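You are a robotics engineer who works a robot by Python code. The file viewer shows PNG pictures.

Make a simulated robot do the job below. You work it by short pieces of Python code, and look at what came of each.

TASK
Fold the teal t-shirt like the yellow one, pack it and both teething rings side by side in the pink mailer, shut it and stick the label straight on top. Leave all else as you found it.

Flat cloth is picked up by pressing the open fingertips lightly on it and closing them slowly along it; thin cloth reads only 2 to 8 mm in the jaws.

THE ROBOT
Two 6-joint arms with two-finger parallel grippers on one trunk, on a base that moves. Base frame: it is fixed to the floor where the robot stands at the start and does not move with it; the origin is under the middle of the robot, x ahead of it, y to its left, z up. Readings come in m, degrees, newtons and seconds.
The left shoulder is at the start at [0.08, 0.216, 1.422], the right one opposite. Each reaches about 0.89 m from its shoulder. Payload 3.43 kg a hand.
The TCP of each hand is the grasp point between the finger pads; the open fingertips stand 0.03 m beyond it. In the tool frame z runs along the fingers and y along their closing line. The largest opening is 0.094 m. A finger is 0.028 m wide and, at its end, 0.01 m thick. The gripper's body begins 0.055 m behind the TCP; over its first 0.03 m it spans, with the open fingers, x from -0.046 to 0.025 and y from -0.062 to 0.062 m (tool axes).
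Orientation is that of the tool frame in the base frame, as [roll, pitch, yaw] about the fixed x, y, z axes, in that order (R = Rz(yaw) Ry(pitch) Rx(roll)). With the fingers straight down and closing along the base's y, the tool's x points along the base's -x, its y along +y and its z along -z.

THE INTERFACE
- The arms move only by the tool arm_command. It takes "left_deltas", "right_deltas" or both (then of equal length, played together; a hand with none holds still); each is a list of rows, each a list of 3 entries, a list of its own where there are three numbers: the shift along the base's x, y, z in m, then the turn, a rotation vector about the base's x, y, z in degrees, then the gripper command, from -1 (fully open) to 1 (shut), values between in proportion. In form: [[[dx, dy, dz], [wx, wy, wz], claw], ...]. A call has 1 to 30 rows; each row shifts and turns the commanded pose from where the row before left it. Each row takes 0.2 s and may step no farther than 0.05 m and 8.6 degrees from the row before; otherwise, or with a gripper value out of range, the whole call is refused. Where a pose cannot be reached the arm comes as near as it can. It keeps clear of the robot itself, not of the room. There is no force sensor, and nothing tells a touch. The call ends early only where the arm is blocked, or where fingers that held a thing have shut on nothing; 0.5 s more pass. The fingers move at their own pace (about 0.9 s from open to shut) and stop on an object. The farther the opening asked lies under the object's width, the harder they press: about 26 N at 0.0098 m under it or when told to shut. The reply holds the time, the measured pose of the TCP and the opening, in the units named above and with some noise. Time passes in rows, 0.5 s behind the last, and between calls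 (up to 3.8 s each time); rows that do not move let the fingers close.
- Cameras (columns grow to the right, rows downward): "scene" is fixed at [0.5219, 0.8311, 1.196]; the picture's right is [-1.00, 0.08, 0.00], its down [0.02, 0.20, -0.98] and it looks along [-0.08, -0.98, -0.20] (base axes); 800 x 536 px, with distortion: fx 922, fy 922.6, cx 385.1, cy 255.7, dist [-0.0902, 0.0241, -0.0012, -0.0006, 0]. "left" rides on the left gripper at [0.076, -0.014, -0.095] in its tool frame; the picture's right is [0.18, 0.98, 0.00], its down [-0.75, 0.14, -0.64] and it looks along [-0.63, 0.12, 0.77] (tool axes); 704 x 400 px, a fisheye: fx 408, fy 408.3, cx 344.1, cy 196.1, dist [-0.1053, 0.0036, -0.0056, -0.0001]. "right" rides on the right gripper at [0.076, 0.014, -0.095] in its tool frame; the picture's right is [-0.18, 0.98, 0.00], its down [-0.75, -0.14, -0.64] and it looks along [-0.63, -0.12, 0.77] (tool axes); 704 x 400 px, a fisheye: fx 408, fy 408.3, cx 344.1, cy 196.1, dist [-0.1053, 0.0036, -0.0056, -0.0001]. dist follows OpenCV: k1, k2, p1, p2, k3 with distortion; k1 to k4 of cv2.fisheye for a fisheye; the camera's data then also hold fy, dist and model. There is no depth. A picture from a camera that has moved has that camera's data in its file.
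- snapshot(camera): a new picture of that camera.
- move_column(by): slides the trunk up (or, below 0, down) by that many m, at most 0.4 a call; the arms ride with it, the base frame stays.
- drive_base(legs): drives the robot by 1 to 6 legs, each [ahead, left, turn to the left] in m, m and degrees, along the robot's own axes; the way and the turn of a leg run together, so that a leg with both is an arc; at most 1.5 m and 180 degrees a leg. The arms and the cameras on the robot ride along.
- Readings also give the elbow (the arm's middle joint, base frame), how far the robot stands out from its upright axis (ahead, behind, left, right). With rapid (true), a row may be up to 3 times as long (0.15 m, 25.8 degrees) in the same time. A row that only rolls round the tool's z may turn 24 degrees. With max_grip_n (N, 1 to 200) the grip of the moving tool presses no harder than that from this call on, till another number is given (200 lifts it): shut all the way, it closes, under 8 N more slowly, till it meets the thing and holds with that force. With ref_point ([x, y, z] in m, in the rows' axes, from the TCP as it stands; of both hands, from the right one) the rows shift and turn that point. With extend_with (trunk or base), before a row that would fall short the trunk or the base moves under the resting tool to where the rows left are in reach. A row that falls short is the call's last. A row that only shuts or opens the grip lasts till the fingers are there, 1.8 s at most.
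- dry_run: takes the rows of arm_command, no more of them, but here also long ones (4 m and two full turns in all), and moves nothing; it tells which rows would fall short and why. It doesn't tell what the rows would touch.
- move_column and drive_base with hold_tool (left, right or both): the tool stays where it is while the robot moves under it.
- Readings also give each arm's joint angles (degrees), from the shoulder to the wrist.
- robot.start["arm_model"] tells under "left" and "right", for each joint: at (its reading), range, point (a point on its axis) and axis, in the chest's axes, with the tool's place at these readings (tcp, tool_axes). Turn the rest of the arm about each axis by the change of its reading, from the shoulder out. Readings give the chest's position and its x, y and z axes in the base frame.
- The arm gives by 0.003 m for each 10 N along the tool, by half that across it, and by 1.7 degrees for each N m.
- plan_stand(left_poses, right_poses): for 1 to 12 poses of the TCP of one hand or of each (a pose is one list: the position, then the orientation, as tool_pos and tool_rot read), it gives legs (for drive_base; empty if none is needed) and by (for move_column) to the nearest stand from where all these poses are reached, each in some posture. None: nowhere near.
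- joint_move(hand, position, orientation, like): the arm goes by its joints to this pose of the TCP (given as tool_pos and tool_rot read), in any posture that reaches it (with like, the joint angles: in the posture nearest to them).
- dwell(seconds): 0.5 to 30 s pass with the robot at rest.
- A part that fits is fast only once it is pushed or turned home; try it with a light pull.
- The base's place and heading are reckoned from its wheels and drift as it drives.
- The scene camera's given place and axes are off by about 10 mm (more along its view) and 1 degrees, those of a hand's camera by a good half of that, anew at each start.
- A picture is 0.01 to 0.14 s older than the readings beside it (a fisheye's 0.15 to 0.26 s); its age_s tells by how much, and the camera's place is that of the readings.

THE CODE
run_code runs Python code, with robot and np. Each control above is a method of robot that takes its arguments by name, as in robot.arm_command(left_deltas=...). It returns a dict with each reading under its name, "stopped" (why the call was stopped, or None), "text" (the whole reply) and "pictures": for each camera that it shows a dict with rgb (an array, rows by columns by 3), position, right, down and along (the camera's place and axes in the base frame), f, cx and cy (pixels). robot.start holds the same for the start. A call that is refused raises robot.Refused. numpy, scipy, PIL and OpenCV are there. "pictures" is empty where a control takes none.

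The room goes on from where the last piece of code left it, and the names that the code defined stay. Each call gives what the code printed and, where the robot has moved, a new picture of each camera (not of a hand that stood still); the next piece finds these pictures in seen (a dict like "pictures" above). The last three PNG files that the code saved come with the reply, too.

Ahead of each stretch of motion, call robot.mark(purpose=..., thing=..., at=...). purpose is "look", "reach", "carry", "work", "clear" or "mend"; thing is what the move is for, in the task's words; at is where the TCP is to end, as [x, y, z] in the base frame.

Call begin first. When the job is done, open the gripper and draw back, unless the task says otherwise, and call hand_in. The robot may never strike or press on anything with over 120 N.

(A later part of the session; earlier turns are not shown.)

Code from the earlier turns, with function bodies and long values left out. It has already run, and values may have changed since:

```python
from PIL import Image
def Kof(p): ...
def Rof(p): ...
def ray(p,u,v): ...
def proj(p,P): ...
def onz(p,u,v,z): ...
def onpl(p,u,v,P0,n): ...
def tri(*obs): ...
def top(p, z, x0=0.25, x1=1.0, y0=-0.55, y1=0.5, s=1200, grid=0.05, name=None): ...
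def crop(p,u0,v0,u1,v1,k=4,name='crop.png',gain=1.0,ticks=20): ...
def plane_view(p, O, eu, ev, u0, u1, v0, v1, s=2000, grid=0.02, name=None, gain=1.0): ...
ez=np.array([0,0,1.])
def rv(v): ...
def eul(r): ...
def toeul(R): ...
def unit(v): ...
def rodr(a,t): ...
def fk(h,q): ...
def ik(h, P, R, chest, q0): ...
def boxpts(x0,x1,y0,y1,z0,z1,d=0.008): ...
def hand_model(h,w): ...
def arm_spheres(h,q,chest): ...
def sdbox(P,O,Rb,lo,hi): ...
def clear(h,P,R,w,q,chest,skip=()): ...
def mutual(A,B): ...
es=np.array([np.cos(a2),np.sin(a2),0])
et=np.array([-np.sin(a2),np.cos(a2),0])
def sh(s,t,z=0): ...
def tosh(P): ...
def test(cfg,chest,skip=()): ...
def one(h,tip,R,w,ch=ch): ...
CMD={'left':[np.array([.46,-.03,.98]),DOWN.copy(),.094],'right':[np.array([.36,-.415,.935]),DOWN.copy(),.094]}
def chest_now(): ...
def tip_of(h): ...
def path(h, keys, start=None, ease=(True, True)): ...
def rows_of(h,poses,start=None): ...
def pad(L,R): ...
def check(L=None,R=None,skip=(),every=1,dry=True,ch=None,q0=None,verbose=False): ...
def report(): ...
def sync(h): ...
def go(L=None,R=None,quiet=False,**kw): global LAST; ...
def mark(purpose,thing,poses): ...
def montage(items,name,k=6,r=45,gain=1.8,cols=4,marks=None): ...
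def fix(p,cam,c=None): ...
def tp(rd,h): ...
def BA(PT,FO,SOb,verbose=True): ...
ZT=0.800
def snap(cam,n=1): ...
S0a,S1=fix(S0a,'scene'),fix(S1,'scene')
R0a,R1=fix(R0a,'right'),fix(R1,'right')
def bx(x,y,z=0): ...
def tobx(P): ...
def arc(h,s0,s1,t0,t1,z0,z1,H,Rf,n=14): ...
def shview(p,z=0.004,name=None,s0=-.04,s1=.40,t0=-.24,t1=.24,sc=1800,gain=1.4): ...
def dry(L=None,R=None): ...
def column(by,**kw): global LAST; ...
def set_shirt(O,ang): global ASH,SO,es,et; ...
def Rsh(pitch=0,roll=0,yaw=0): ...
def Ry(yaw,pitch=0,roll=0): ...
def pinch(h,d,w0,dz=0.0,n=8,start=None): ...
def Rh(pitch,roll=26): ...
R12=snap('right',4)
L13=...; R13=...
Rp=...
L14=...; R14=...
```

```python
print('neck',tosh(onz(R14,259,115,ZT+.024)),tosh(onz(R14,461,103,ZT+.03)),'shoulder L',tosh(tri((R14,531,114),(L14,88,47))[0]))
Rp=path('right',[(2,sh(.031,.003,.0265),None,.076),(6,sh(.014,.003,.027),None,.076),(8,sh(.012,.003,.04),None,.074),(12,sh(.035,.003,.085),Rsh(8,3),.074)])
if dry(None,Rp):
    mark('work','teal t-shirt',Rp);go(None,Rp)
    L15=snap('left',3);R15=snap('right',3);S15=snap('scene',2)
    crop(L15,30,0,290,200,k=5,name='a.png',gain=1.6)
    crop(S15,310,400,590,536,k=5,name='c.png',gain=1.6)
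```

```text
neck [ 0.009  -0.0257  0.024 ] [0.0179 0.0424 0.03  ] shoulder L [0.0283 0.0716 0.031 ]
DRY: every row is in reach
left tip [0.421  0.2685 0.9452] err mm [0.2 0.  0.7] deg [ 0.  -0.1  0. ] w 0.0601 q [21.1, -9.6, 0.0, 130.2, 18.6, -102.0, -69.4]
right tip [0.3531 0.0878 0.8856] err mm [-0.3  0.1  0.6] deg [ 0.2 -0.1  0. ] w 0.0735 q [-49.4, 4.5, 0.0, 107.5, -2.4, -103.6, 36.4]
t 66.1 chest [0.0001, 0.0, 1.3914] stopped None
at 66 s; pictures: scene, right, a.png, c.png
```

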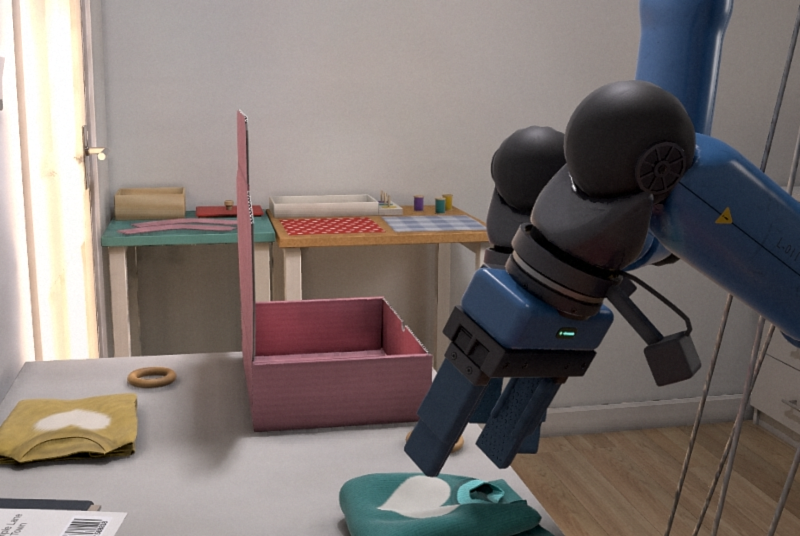

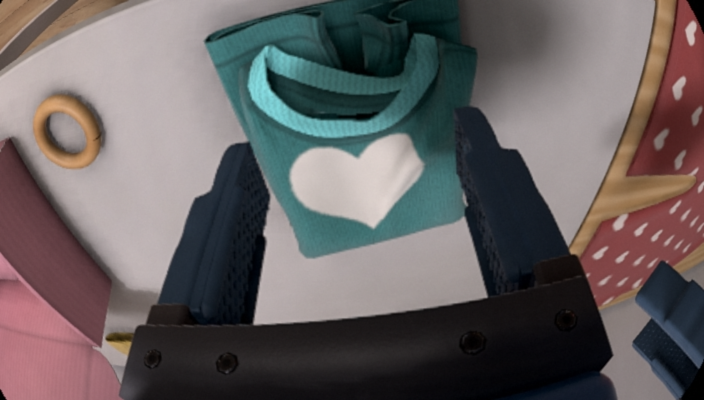

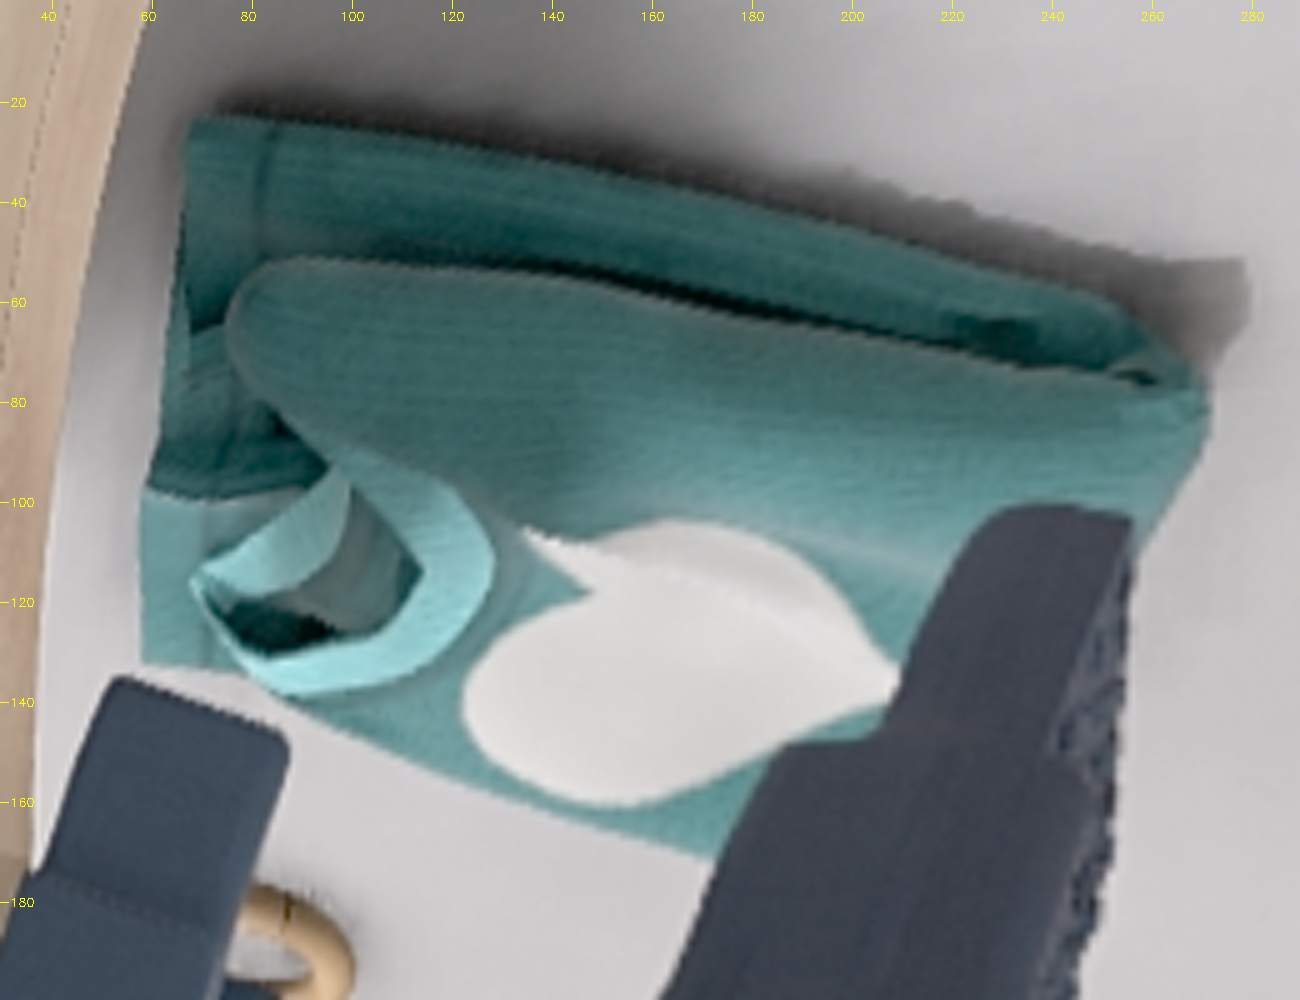

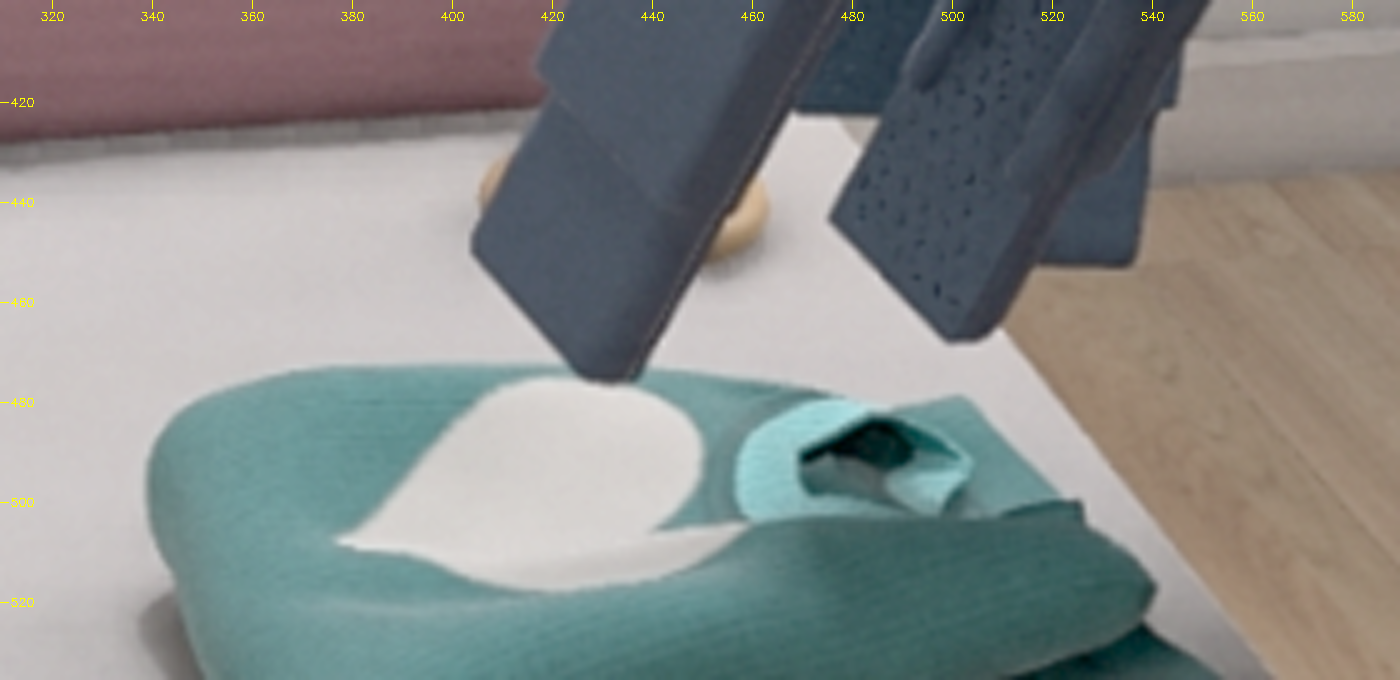

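```python
for n,o in dict(neckR=[(R15,268,45),(L15,68,116),(S15,504,493)],heart=[(R15,373,228),(S15,376.5,507.5)],notch=[(R15,360,155),(L15,149,118),(S15,439,505.5)],shL=[(R15,477,49),(L15,78,58),(S15,540,517)],foldL=[(R15,464,217),(L15,271,80)],fc=[(R15,340,137),(L15,128,112),(S15,456,493)]).items():
    X_,e=tri(*o);print(n,tosh(X_),e)
shview(R15,z=.028,name='a.png',sc=4000,s0=-.04,s1=.22,t0=-.1,t1=.12,gain=1.5)
print('left roll',[tosh(onpl(S15,*uv,sh(0,.04),et)) for uv in((470,504),(400,521))],'right top',[tosh(onpl(S15,*uv,sh(0,-.04),et)) for uv in((380,473),(430,473),(470,478))])
# yellow
print('yellow',[tri((L15,*a_),(S15,*b_)) for a_,b_ in(((246,272),(136,394)),((298,241),(132,442)))],tri((L15,360,252),(R0a,0,0)) if 0 else '')
crop(L15,230,220,380,295,k=8,name='b.png',gain=1.3)
```

```text
neckR [ 0.0141 -0.029   0.0146] [0.002, 0.0008, 0.0012]
heart [0.1474 0.0017 0.0338] [0.0006, 0.0006]
notch [0.0895 0.0027 0.0263] [0.0003, 0.0012, 0.0009]
shL [0.0248 0.0674 0.0385] [0.0011, 0.0009, 0.0004]
foldL [0.1653 0.0681 0.0231] [0.0029, 0.0029]
fc [ 0.0712 -0.0035  0.0277] [0.0027, 0.0075, 0.0054]
left roll [array([0.0765, 0.04  , 0.0446]), array([0.1383, 0.04  , 0.0382])] right top [array([ 0.1313, -0.04  ,  0.0448]), array([ 0.0832, -0.04  ,  0.0385]), array([ 0.0433, -0.04  ,  0.0281])]
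yellow [(array([ 0.7301, -0.2395,  0.8128]), [0.0023, 0.0023]), (array([ 0.702 , -0.0636,  0.8202]), [0.0055, 0.0055])]
at 66 s; pictures: a.png, b.png
```

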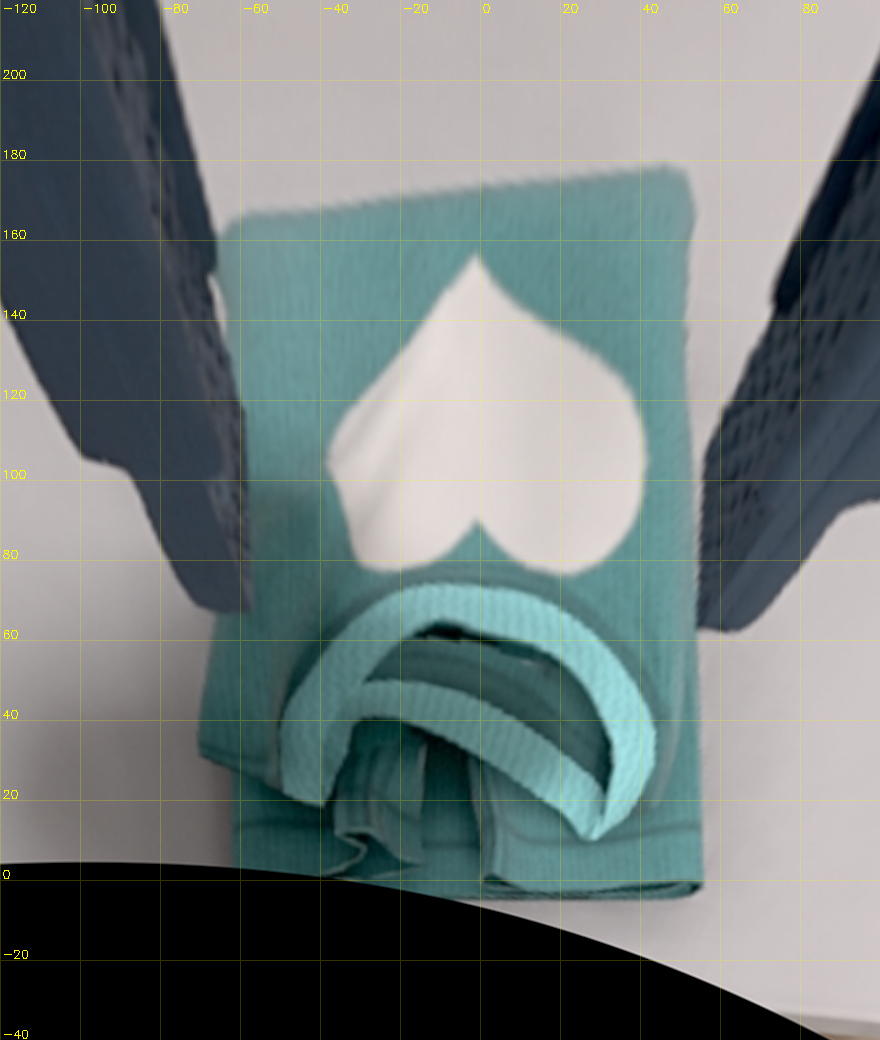

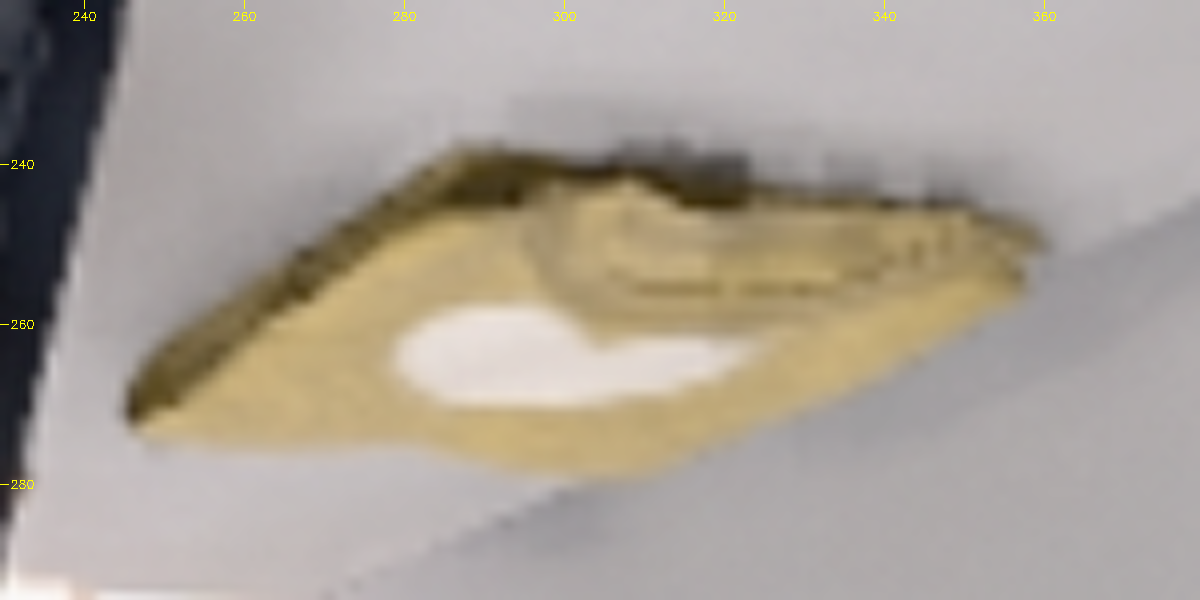

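```python
Rv=Rsh(3,0)
Rp=path('right',[(4,sh(.08,.004,.055),Rv,.094),(8,sh(.08,.004,.009),None,.094),(10,sh(.08,.004,.009),None,.094),(14,sh(.10,.004,.06),None,.094),(16,sh(.15,.004,.055),None,.094),(20,sh(.155,.004,.009),None,.094),(22,sh(.155,.004,.009),None,.094)])
check(None,Rp,dry=False,every=4)
if dry(None,Rp):
    mark('work','teal t-shirt',Rp);go(None,Rp)
    L16=snap('left',3);R16=snap('right',3);S16=snap('scene',2)
    crop(L16,30,0,330,200,k=5,name='a.png',gain=1.6)
    crop(S16,310,400,590,536,k=5,name='c.png',gain=1.6)
```

```text
right max step 0.027 m 2.0 deg 22 rows
{'left': {'err': (0.0, 21), 'mar': (13, 0), 'clr': (0.2, 'table', 0)}, 'right': {'err': (0.0, 21), 'mar': (11, 0), 'clr': (0.093, 'table', 8)}} mutual (0.076, 12) end q {'left': [21.0, -10.0, 0.0, 130.0, 19.0, -102.0, -69.0], 'right': [-41.0, 24.0, 0.0, 67.0, -1.0, -88.0, 28.0]}
DRY: every row is in reach
left tip [0.4204 0.2684 0.9455] err mm [-0.4 -0.1  1. ] deg [ 0.  -0.1  0. ] w 0.0601 q [21.1, -9.6, 0.0, 130.2, 18.6, -101.9, -69.4]
right tip [0.4708 0.1147 0.8113] err mm [0.4 0.3 2.3] deg [ 0.1 -0.2 -0.1] w 0.0939 q [-40.8, 24.2, 0.0, 67.0, -1.4, -88.4, 28.5]
t 70.6 chest [-0.0008, -0.0002, 1.3915] stopped None
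at 71 s; pictures: scene, right, a.png, c.png
```

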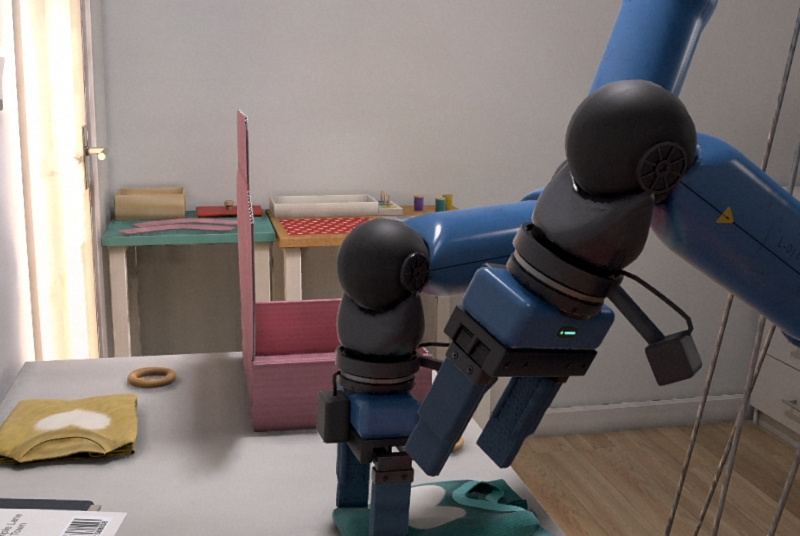

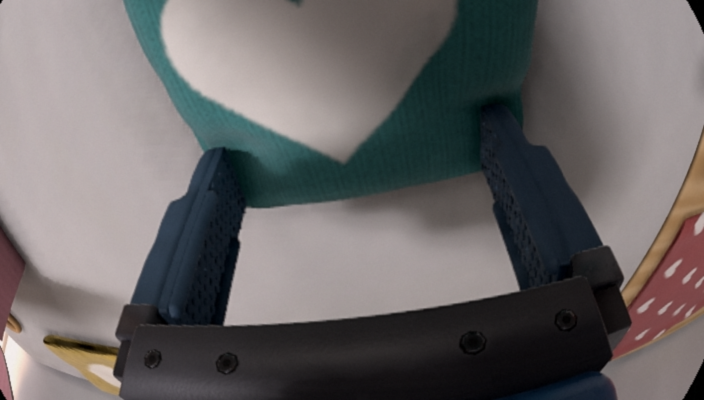

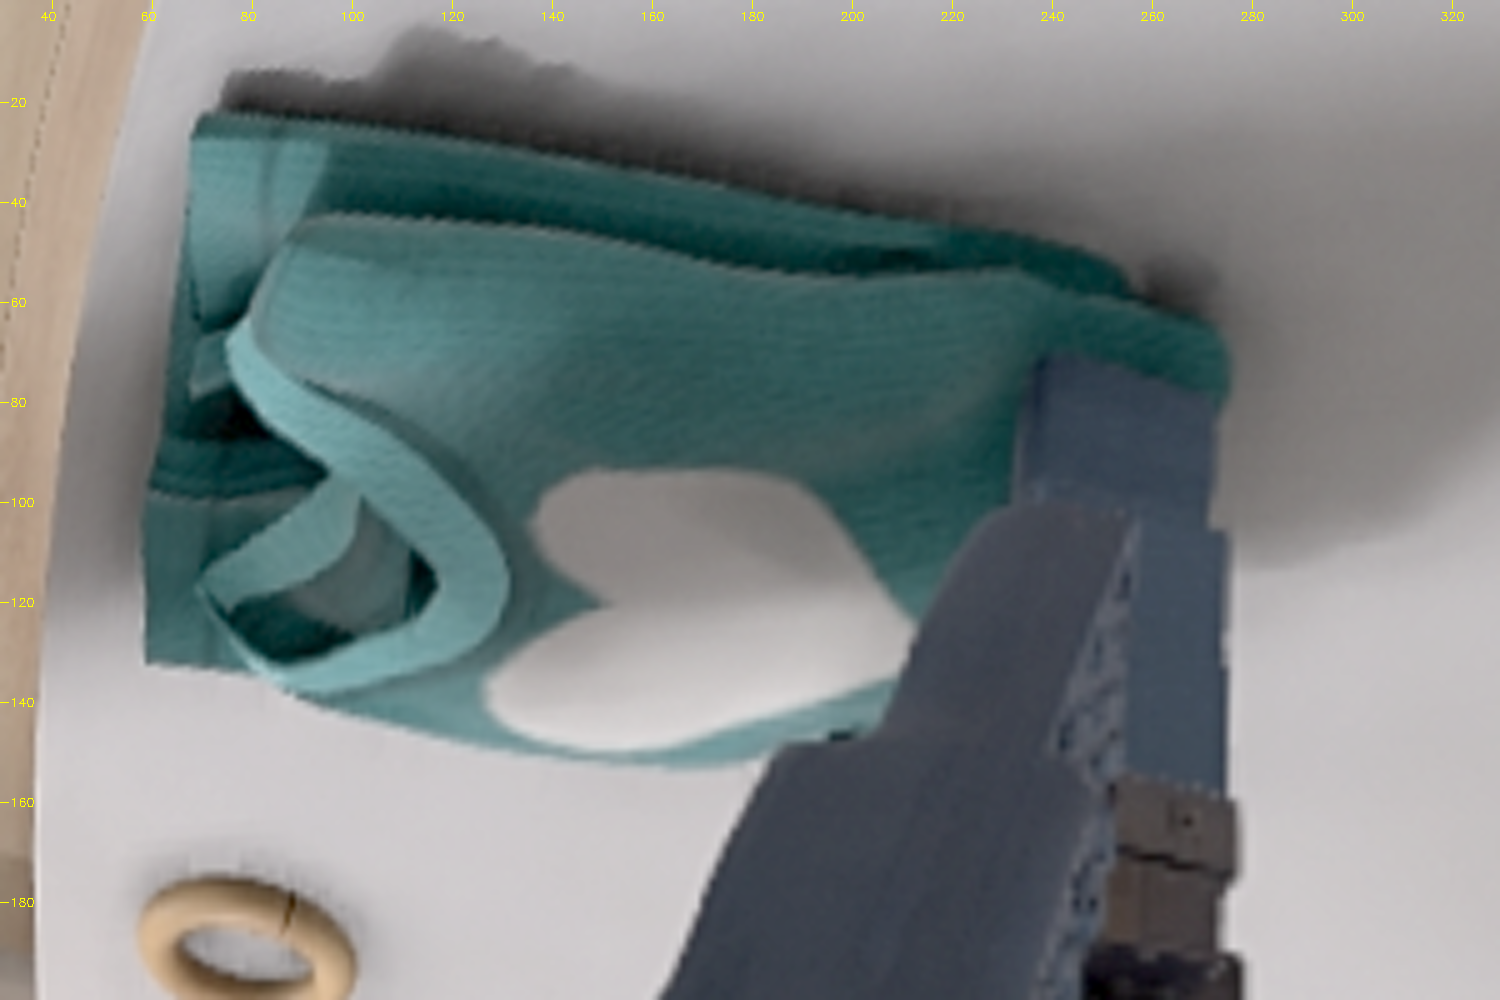

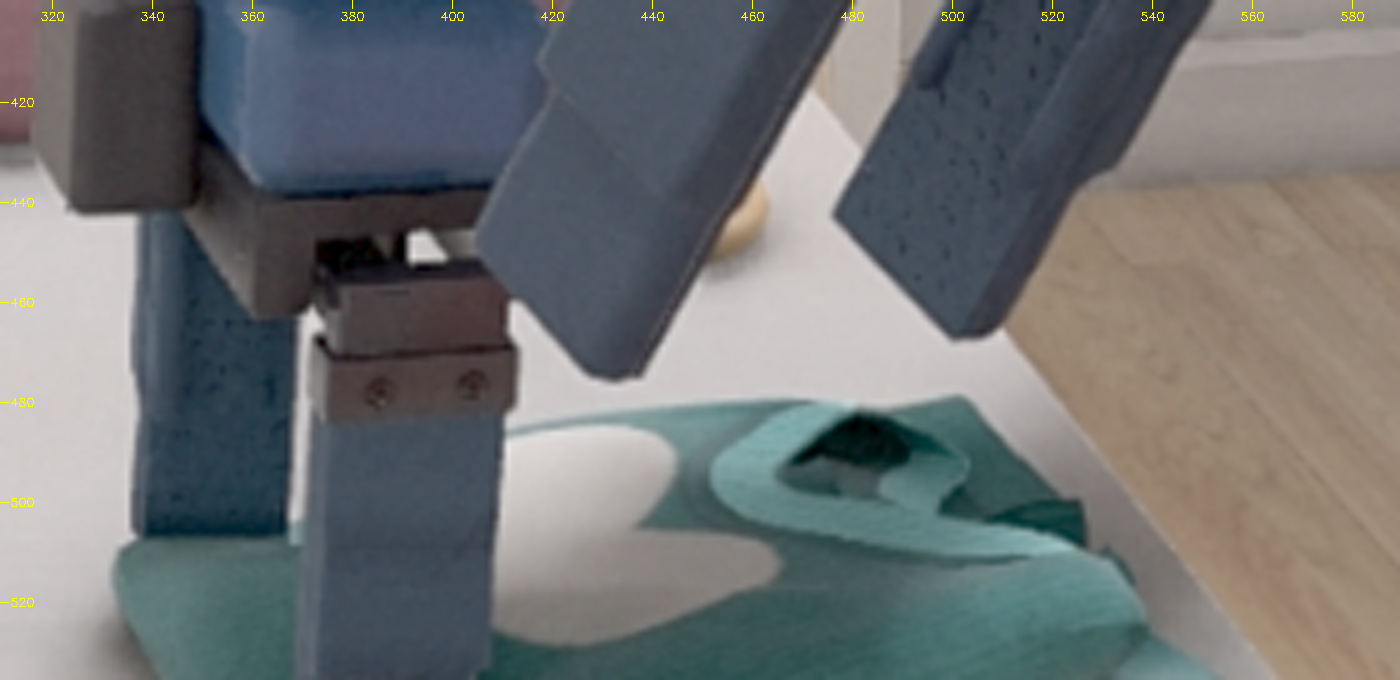

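```python
Rp=path('right',[(3,sh(.155,.004,.045),Rsh(3,2,10),.085),(15,sh(.155,.004,.06),Rh(-7,8),.056)])
check(None,Rp,dry=False,every=3)
if dry(None,Rp):
    mark('reach','teal t-shirt',Rp);go(None,Rp)
    L17=snap('left',3);R17=snap('right',3);S17=snap('scene',2)
    crop(L17,30,0,330,200,k=5,name='a.png',gain=1.6)
    crop(S17,310,400,590,536,k=5,name='c.png',gain=1.6)
```

```text
right max step 0.016 m 8.3 deg 15 rows
{'left': {'err': (0.0, 14), 'mar': (13, 0), 'clr': (0.2, 'table', 0)}, 'right': {'err': (0.0, 14), 'mar': (15, 14), 'clr': (0.103, 'table', 0)}} mutual (0.08, 0) end q {'left': [21.0, -10.0, 0.0, 130.0, 18.0, -102.0, -69.0], 'right': [-36.0, 28.0, 0.0, 69.0, 10.0, -100.0, -65.0]}
DRY: every row is in reach
left tip [0.421  0.2686 0.9452] err mm [0.2 0.1 0.7] deg [ 0.  -0.1  0. ] w 0.0601 q [21.1, -9.6, 0.0, 130.2, 18.6, -102.0, -69.4]
right tip [0.4702 0.1153 0.8605] err mm [-0.   1.   0.5] deg [-0.1  0.2  0. ] w 0.055 q [-35.6, 28.3, 0.0, 68.7, 10.4, -100.3, -64.7]
t 74.3 chest [0.0002, 0.0, 1.3915] stopped None
at 74 s; pictures: scene, right, a.png, c.png
```

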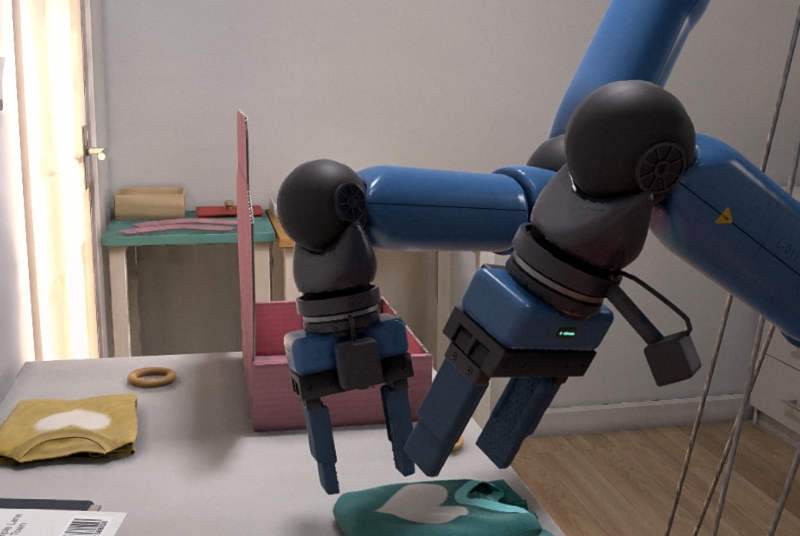

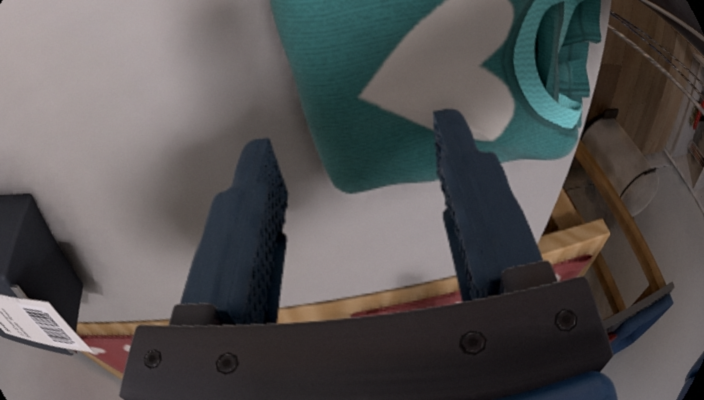

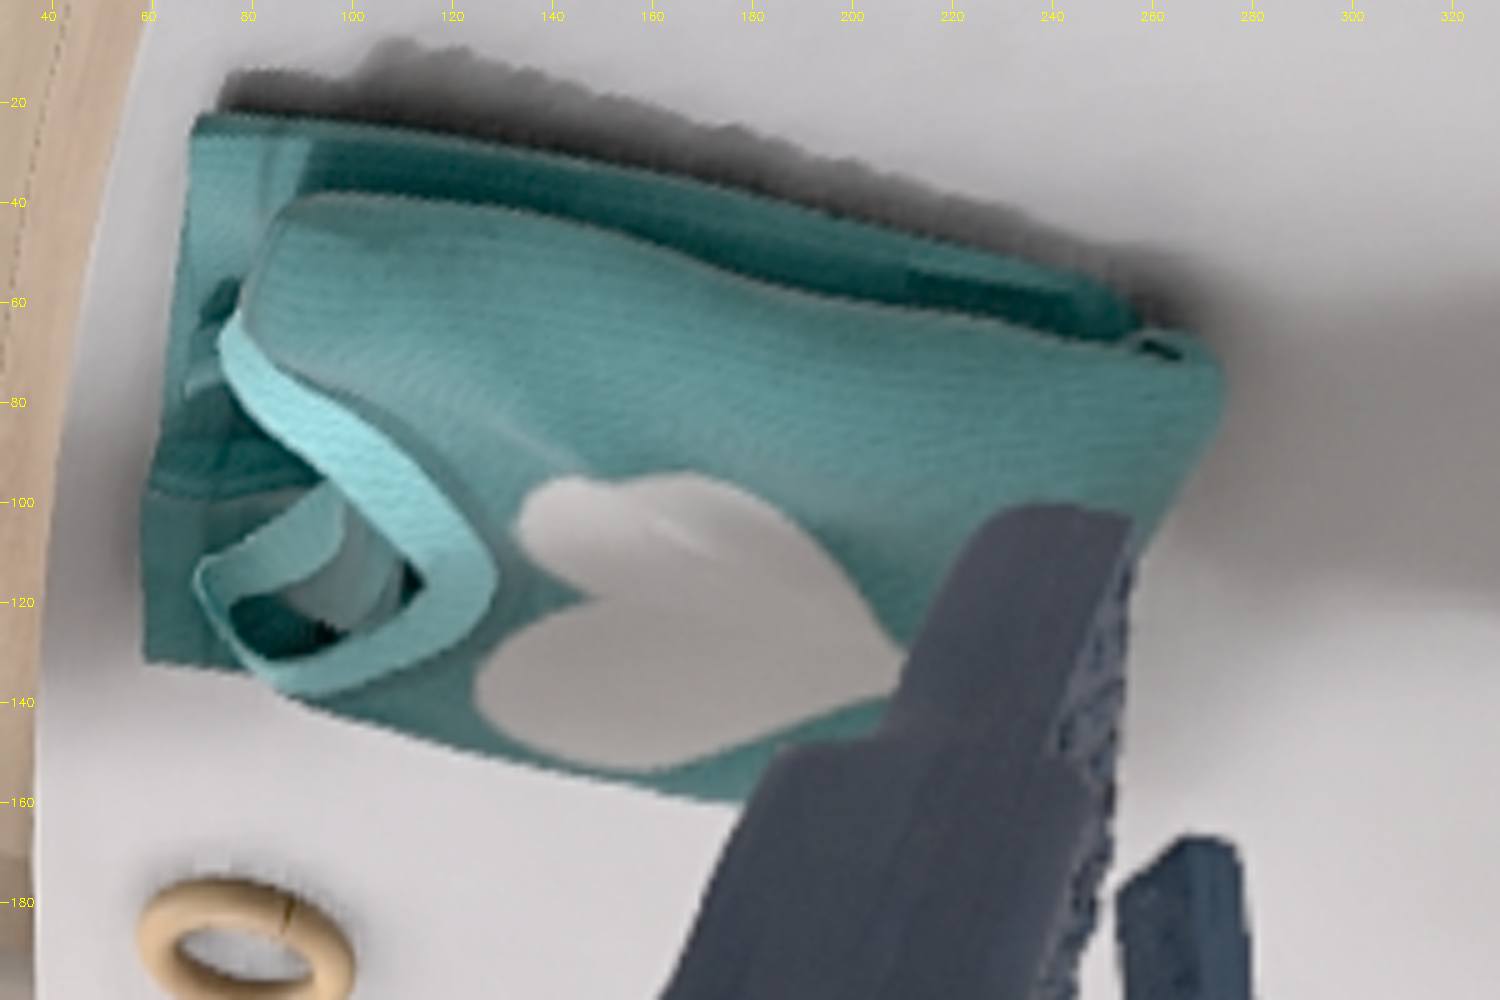

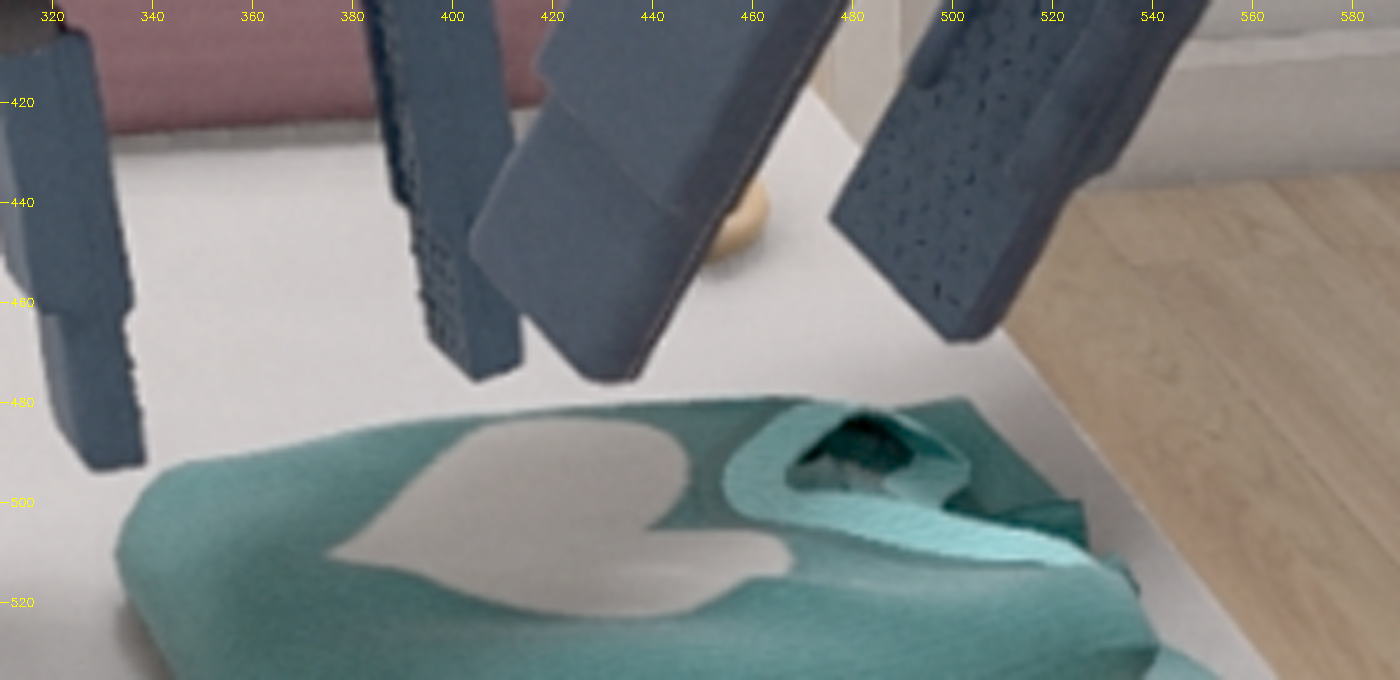

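```python
print([tosh(onz(R17,*uv,ZT+.015)) for uv in((272,5),(298,100),(335,180))],'heart',tosh(tri((R17,358,97),(S17,375,510))[0]))
w0=.054;sc=.153
Rp=path('right',[(5,sh(sc,.005,.02),Rh(-9,5),w0),(8,sh(sc,.005,.0052),None,w0)])
Rq=[];P,R,w=Rp[-1];t0=P+.03*R[:,2]
for i in range(1,13):
    u=min(1,i/10);u2=min(1,max(0,i-1)/10);ww=max(0,w0-(w0-.004)*u) if i<=10 else 0.0
    Ri=Rh(-9,5);shift=min(w0-.016,(w0-.004)*u2)/2
    Rq.append((t0-es*shift*0.8-ez*0.0005*u2-.03*Ri[:,2],Ri,ww))
check(None,Rp+Rq,dry=False,every=4)
if dry(None,Rp+Rq):
    mark('reach','teal t-shirt',Rq);go(None,Rp+[Rp[-1]]+Rq)
    L18=snap('left',3);S18=snap('scene',2)
    crop(L18,30,0,330,200,k=5,name='a.png',gain=1.6)
    crop(S18,310,400,590,536,k=5,name='c.png',gain=1.6)
```

```text
[array([ 0.1742, -0.0447,  0.015 ]), array([0.1753, 0.0044, 0.015 ]), array([0.1691, 0.0598, 0.015 ])] heart [0.1487 0.0006 0.0304]
right max step 0.010 m 1.0 deg 20 rows
{'left': {'err': (0.0, 19), 'mar': (13, 0), 'clr': (0.2, 'table', 0)}, 'right': {'err': (0.0, 19), 'mar': (16, 0), 'clr': (0.077, 'table', 12)}} mutual (0.101, 16) end q {'left': [21.0, -10.0, 0.0, 130.0, 19.0, -102.0, -69.0], 'right': [-37.0, 28.0, 0.0, 58.0, 8.0, -93.0, -65.0]}
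DRY: every row is in reach
left tip [0.4208 0.2686 0.9453] err mm [0.  0.1 0.8] deg [ 0.  -0.1  0. ] w 0.0601 q [21.1, -9.6, 0.0, 130.2, 18.6, -102.0, -69.4]
right tip [0.455  0.1135 0.8095] err mm [1.6 1.7 4.8] deg [ 0.2 -0.2 -0.2] w 0.0109 q [-37.3, 28.5, 0.0, 59.2, 8.4, -93.4, -64.4]
t 79.0 chest [-0.0002, 0.0, 1.3915] stopped None
at 79 s; pictures: scene, right, a.png, c.png
```

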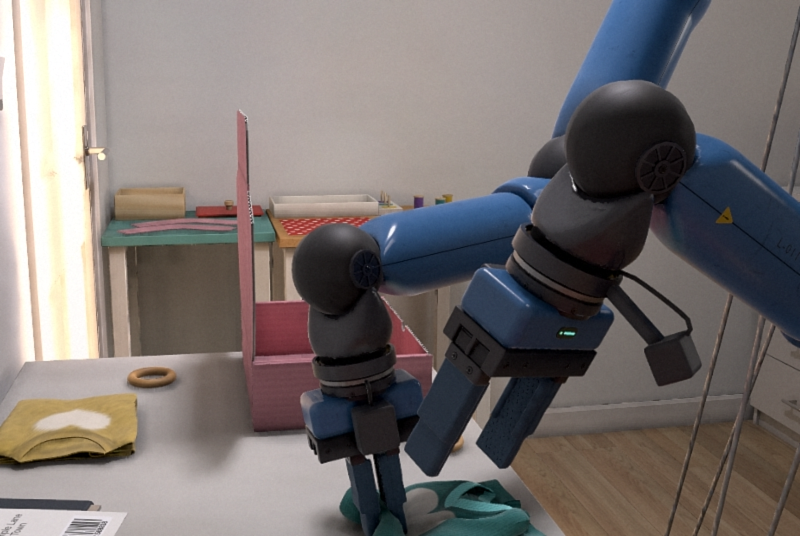

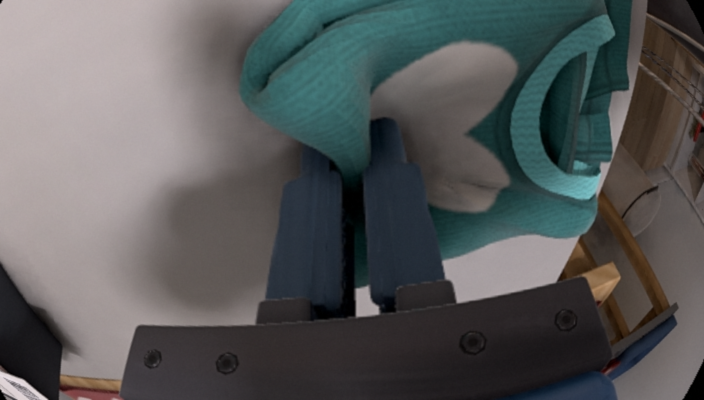

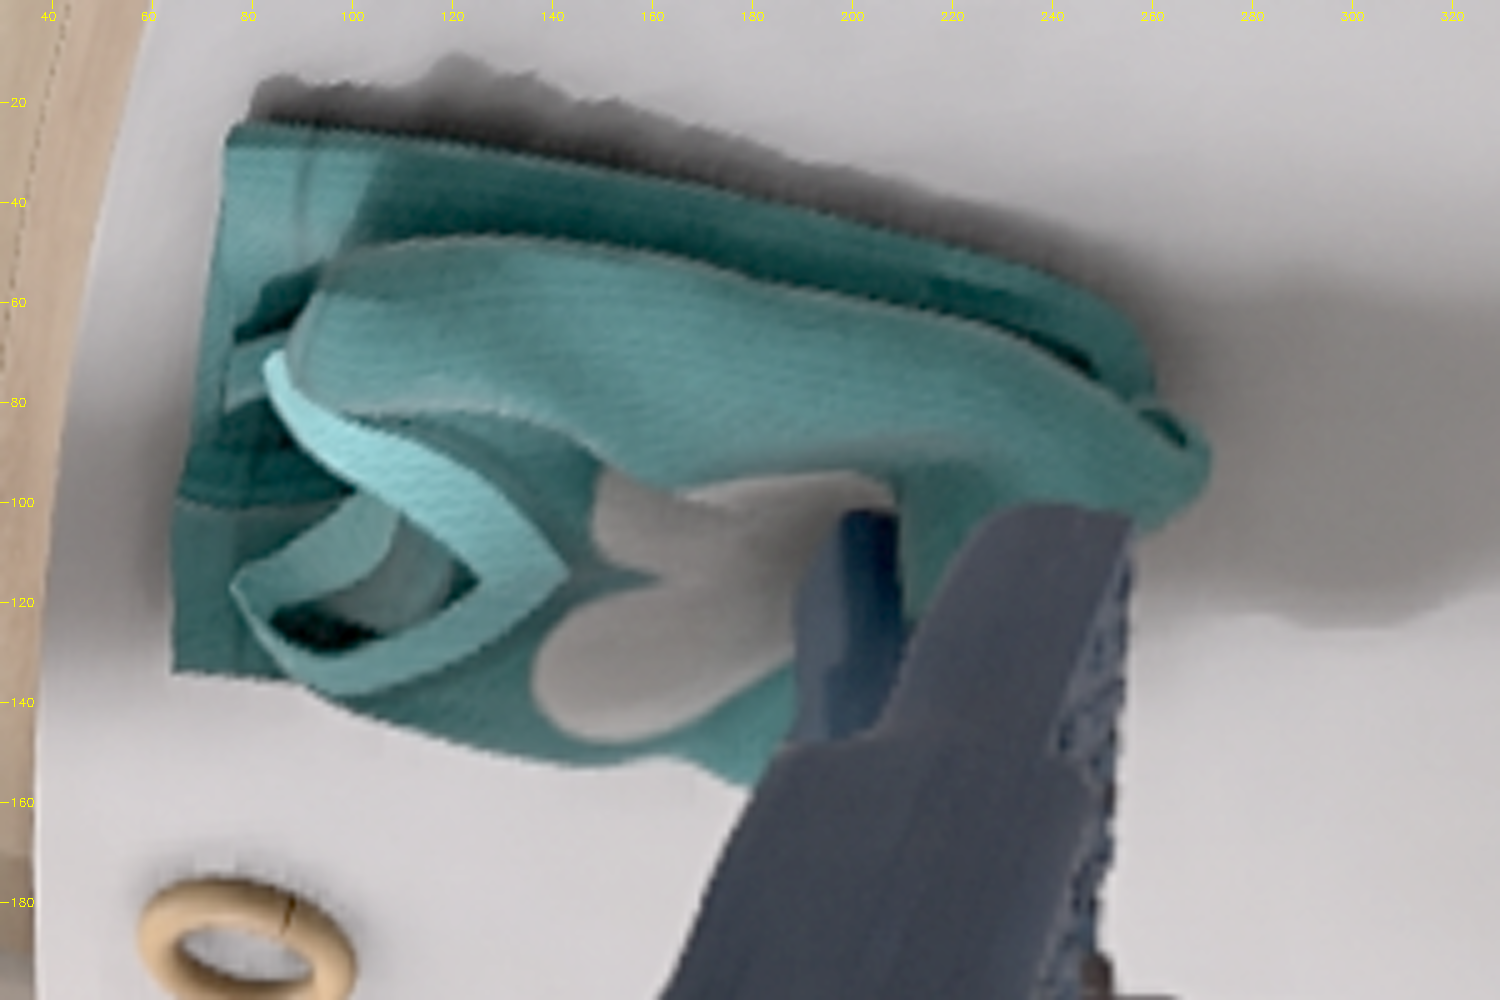

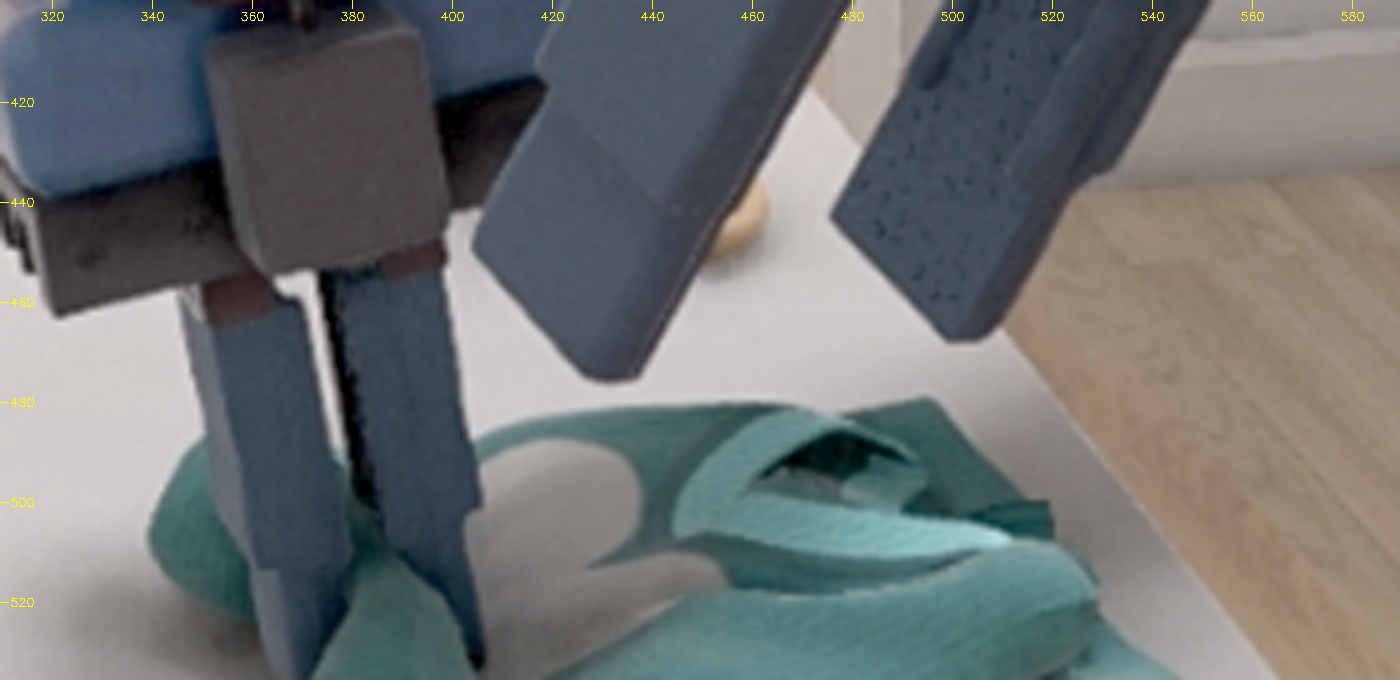

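```python
def Rc_(yaw,pitch,roll=5): return rv([0,0,yaw])@Rh(pitch,roll)
t0=tip_of('right');print(tosh(t0))
Cp=path('right',[(5,sh(.125,.0,.07),Rc_(-5,-15,8),0),(12,[.45,.04,.965],Rc_(-42,-24,10),0),(20,bx(.10,.0,.205),Rc_(-90,-36,8),0),(24,bx(.10,-.09,.20),Rc_(-96,-38,5),0)])
check(None,Cp,dry=False,every=2)
if dry(None,Cp):
    mark('carry','teal t-shirt',Cp);go(None,Cp[:12])
    L19=snap('left',3);S19=snap('scene',2)
    crop(S19,260,280,560,536,k=4,name='c.png',gain=1.6)
    Image.fromarray(L19['rgb'][::-1,::-1]).resize((1408,800),Image.LANCZOS).save('a.png')
```

```text
[0.1378 0.005  0.0047]
right max step 0.030 m 7.4 deg 24 rows
{'left': {'err': (0.0, 23), 'mar': (13, 0), 'clr': (0.2, 'table', 0)}, 'right': {'err': (0.0, 23), 'mar': (-11, 22), 'clr': (0.041, 'wingL1', 14)}} mutual (0.101, 0) end q {'left': [21.0, -10.0, 0.0, 130.0, 19.0, -102.0, -69.0], 'right': [24.0, 18.0, 0.0, 101.0, 45.0, -126.0, -3.0]}
DRY: right hand would fall short: row 9, 10, 11, 12, 13, 14, 16, 18, 19, 20, 21, 22, 23 (row 9: joint 5 at its end (1 is at the shoulder); short by 0.015 m and 5.0 degrees; the last pose is in reach with the trunk moved by 0.1 m; with extend_with the robot looks for a place from which the rows are in reach)
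at 79 s; pictures: scene
```

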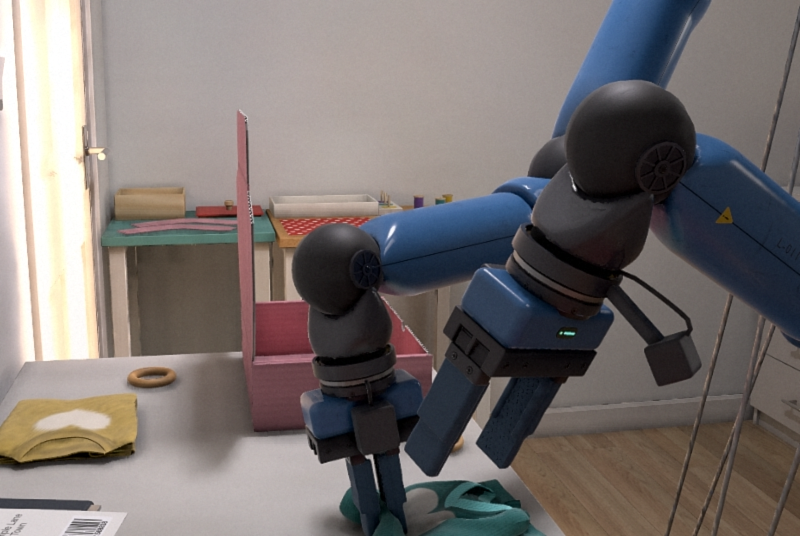

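```python
robot.mark(purpose='carry',thing='teal t-shirt',at=[float(x) for x in CMD['right'][0]+0.085*ez]);column(0.085)
L19=snap('left',3);S19=snap('scene',2)
crop(S19,260,330,560,536,k=4,name='c.png',gain=1.6)
crop(L19,30,0,330,260,k=4,name='a.png',gain=1.6)
```

```text
left tip [0.4206 0.2682 1.0298] err mm [0. 0. 0.] deg [0. 0. 0.] w 0.0601 q [21.0, -9.7, 0.0, 130.2, 18.5, -101.9, -69.4]
right tip [0.4537 0.1124 0.8904] err mm [0. 0. 0.] deg [0. 0. 0.] w 0.0105 q [-37.3, 28.3, 0.0, 58.7, 8.4, -92.9, -64.6]
t 80.6 chest [0.0002, 0.0001, 1.4766] stopped None
at 81 s; pictures: scene, right, left, c.png, a.png
```

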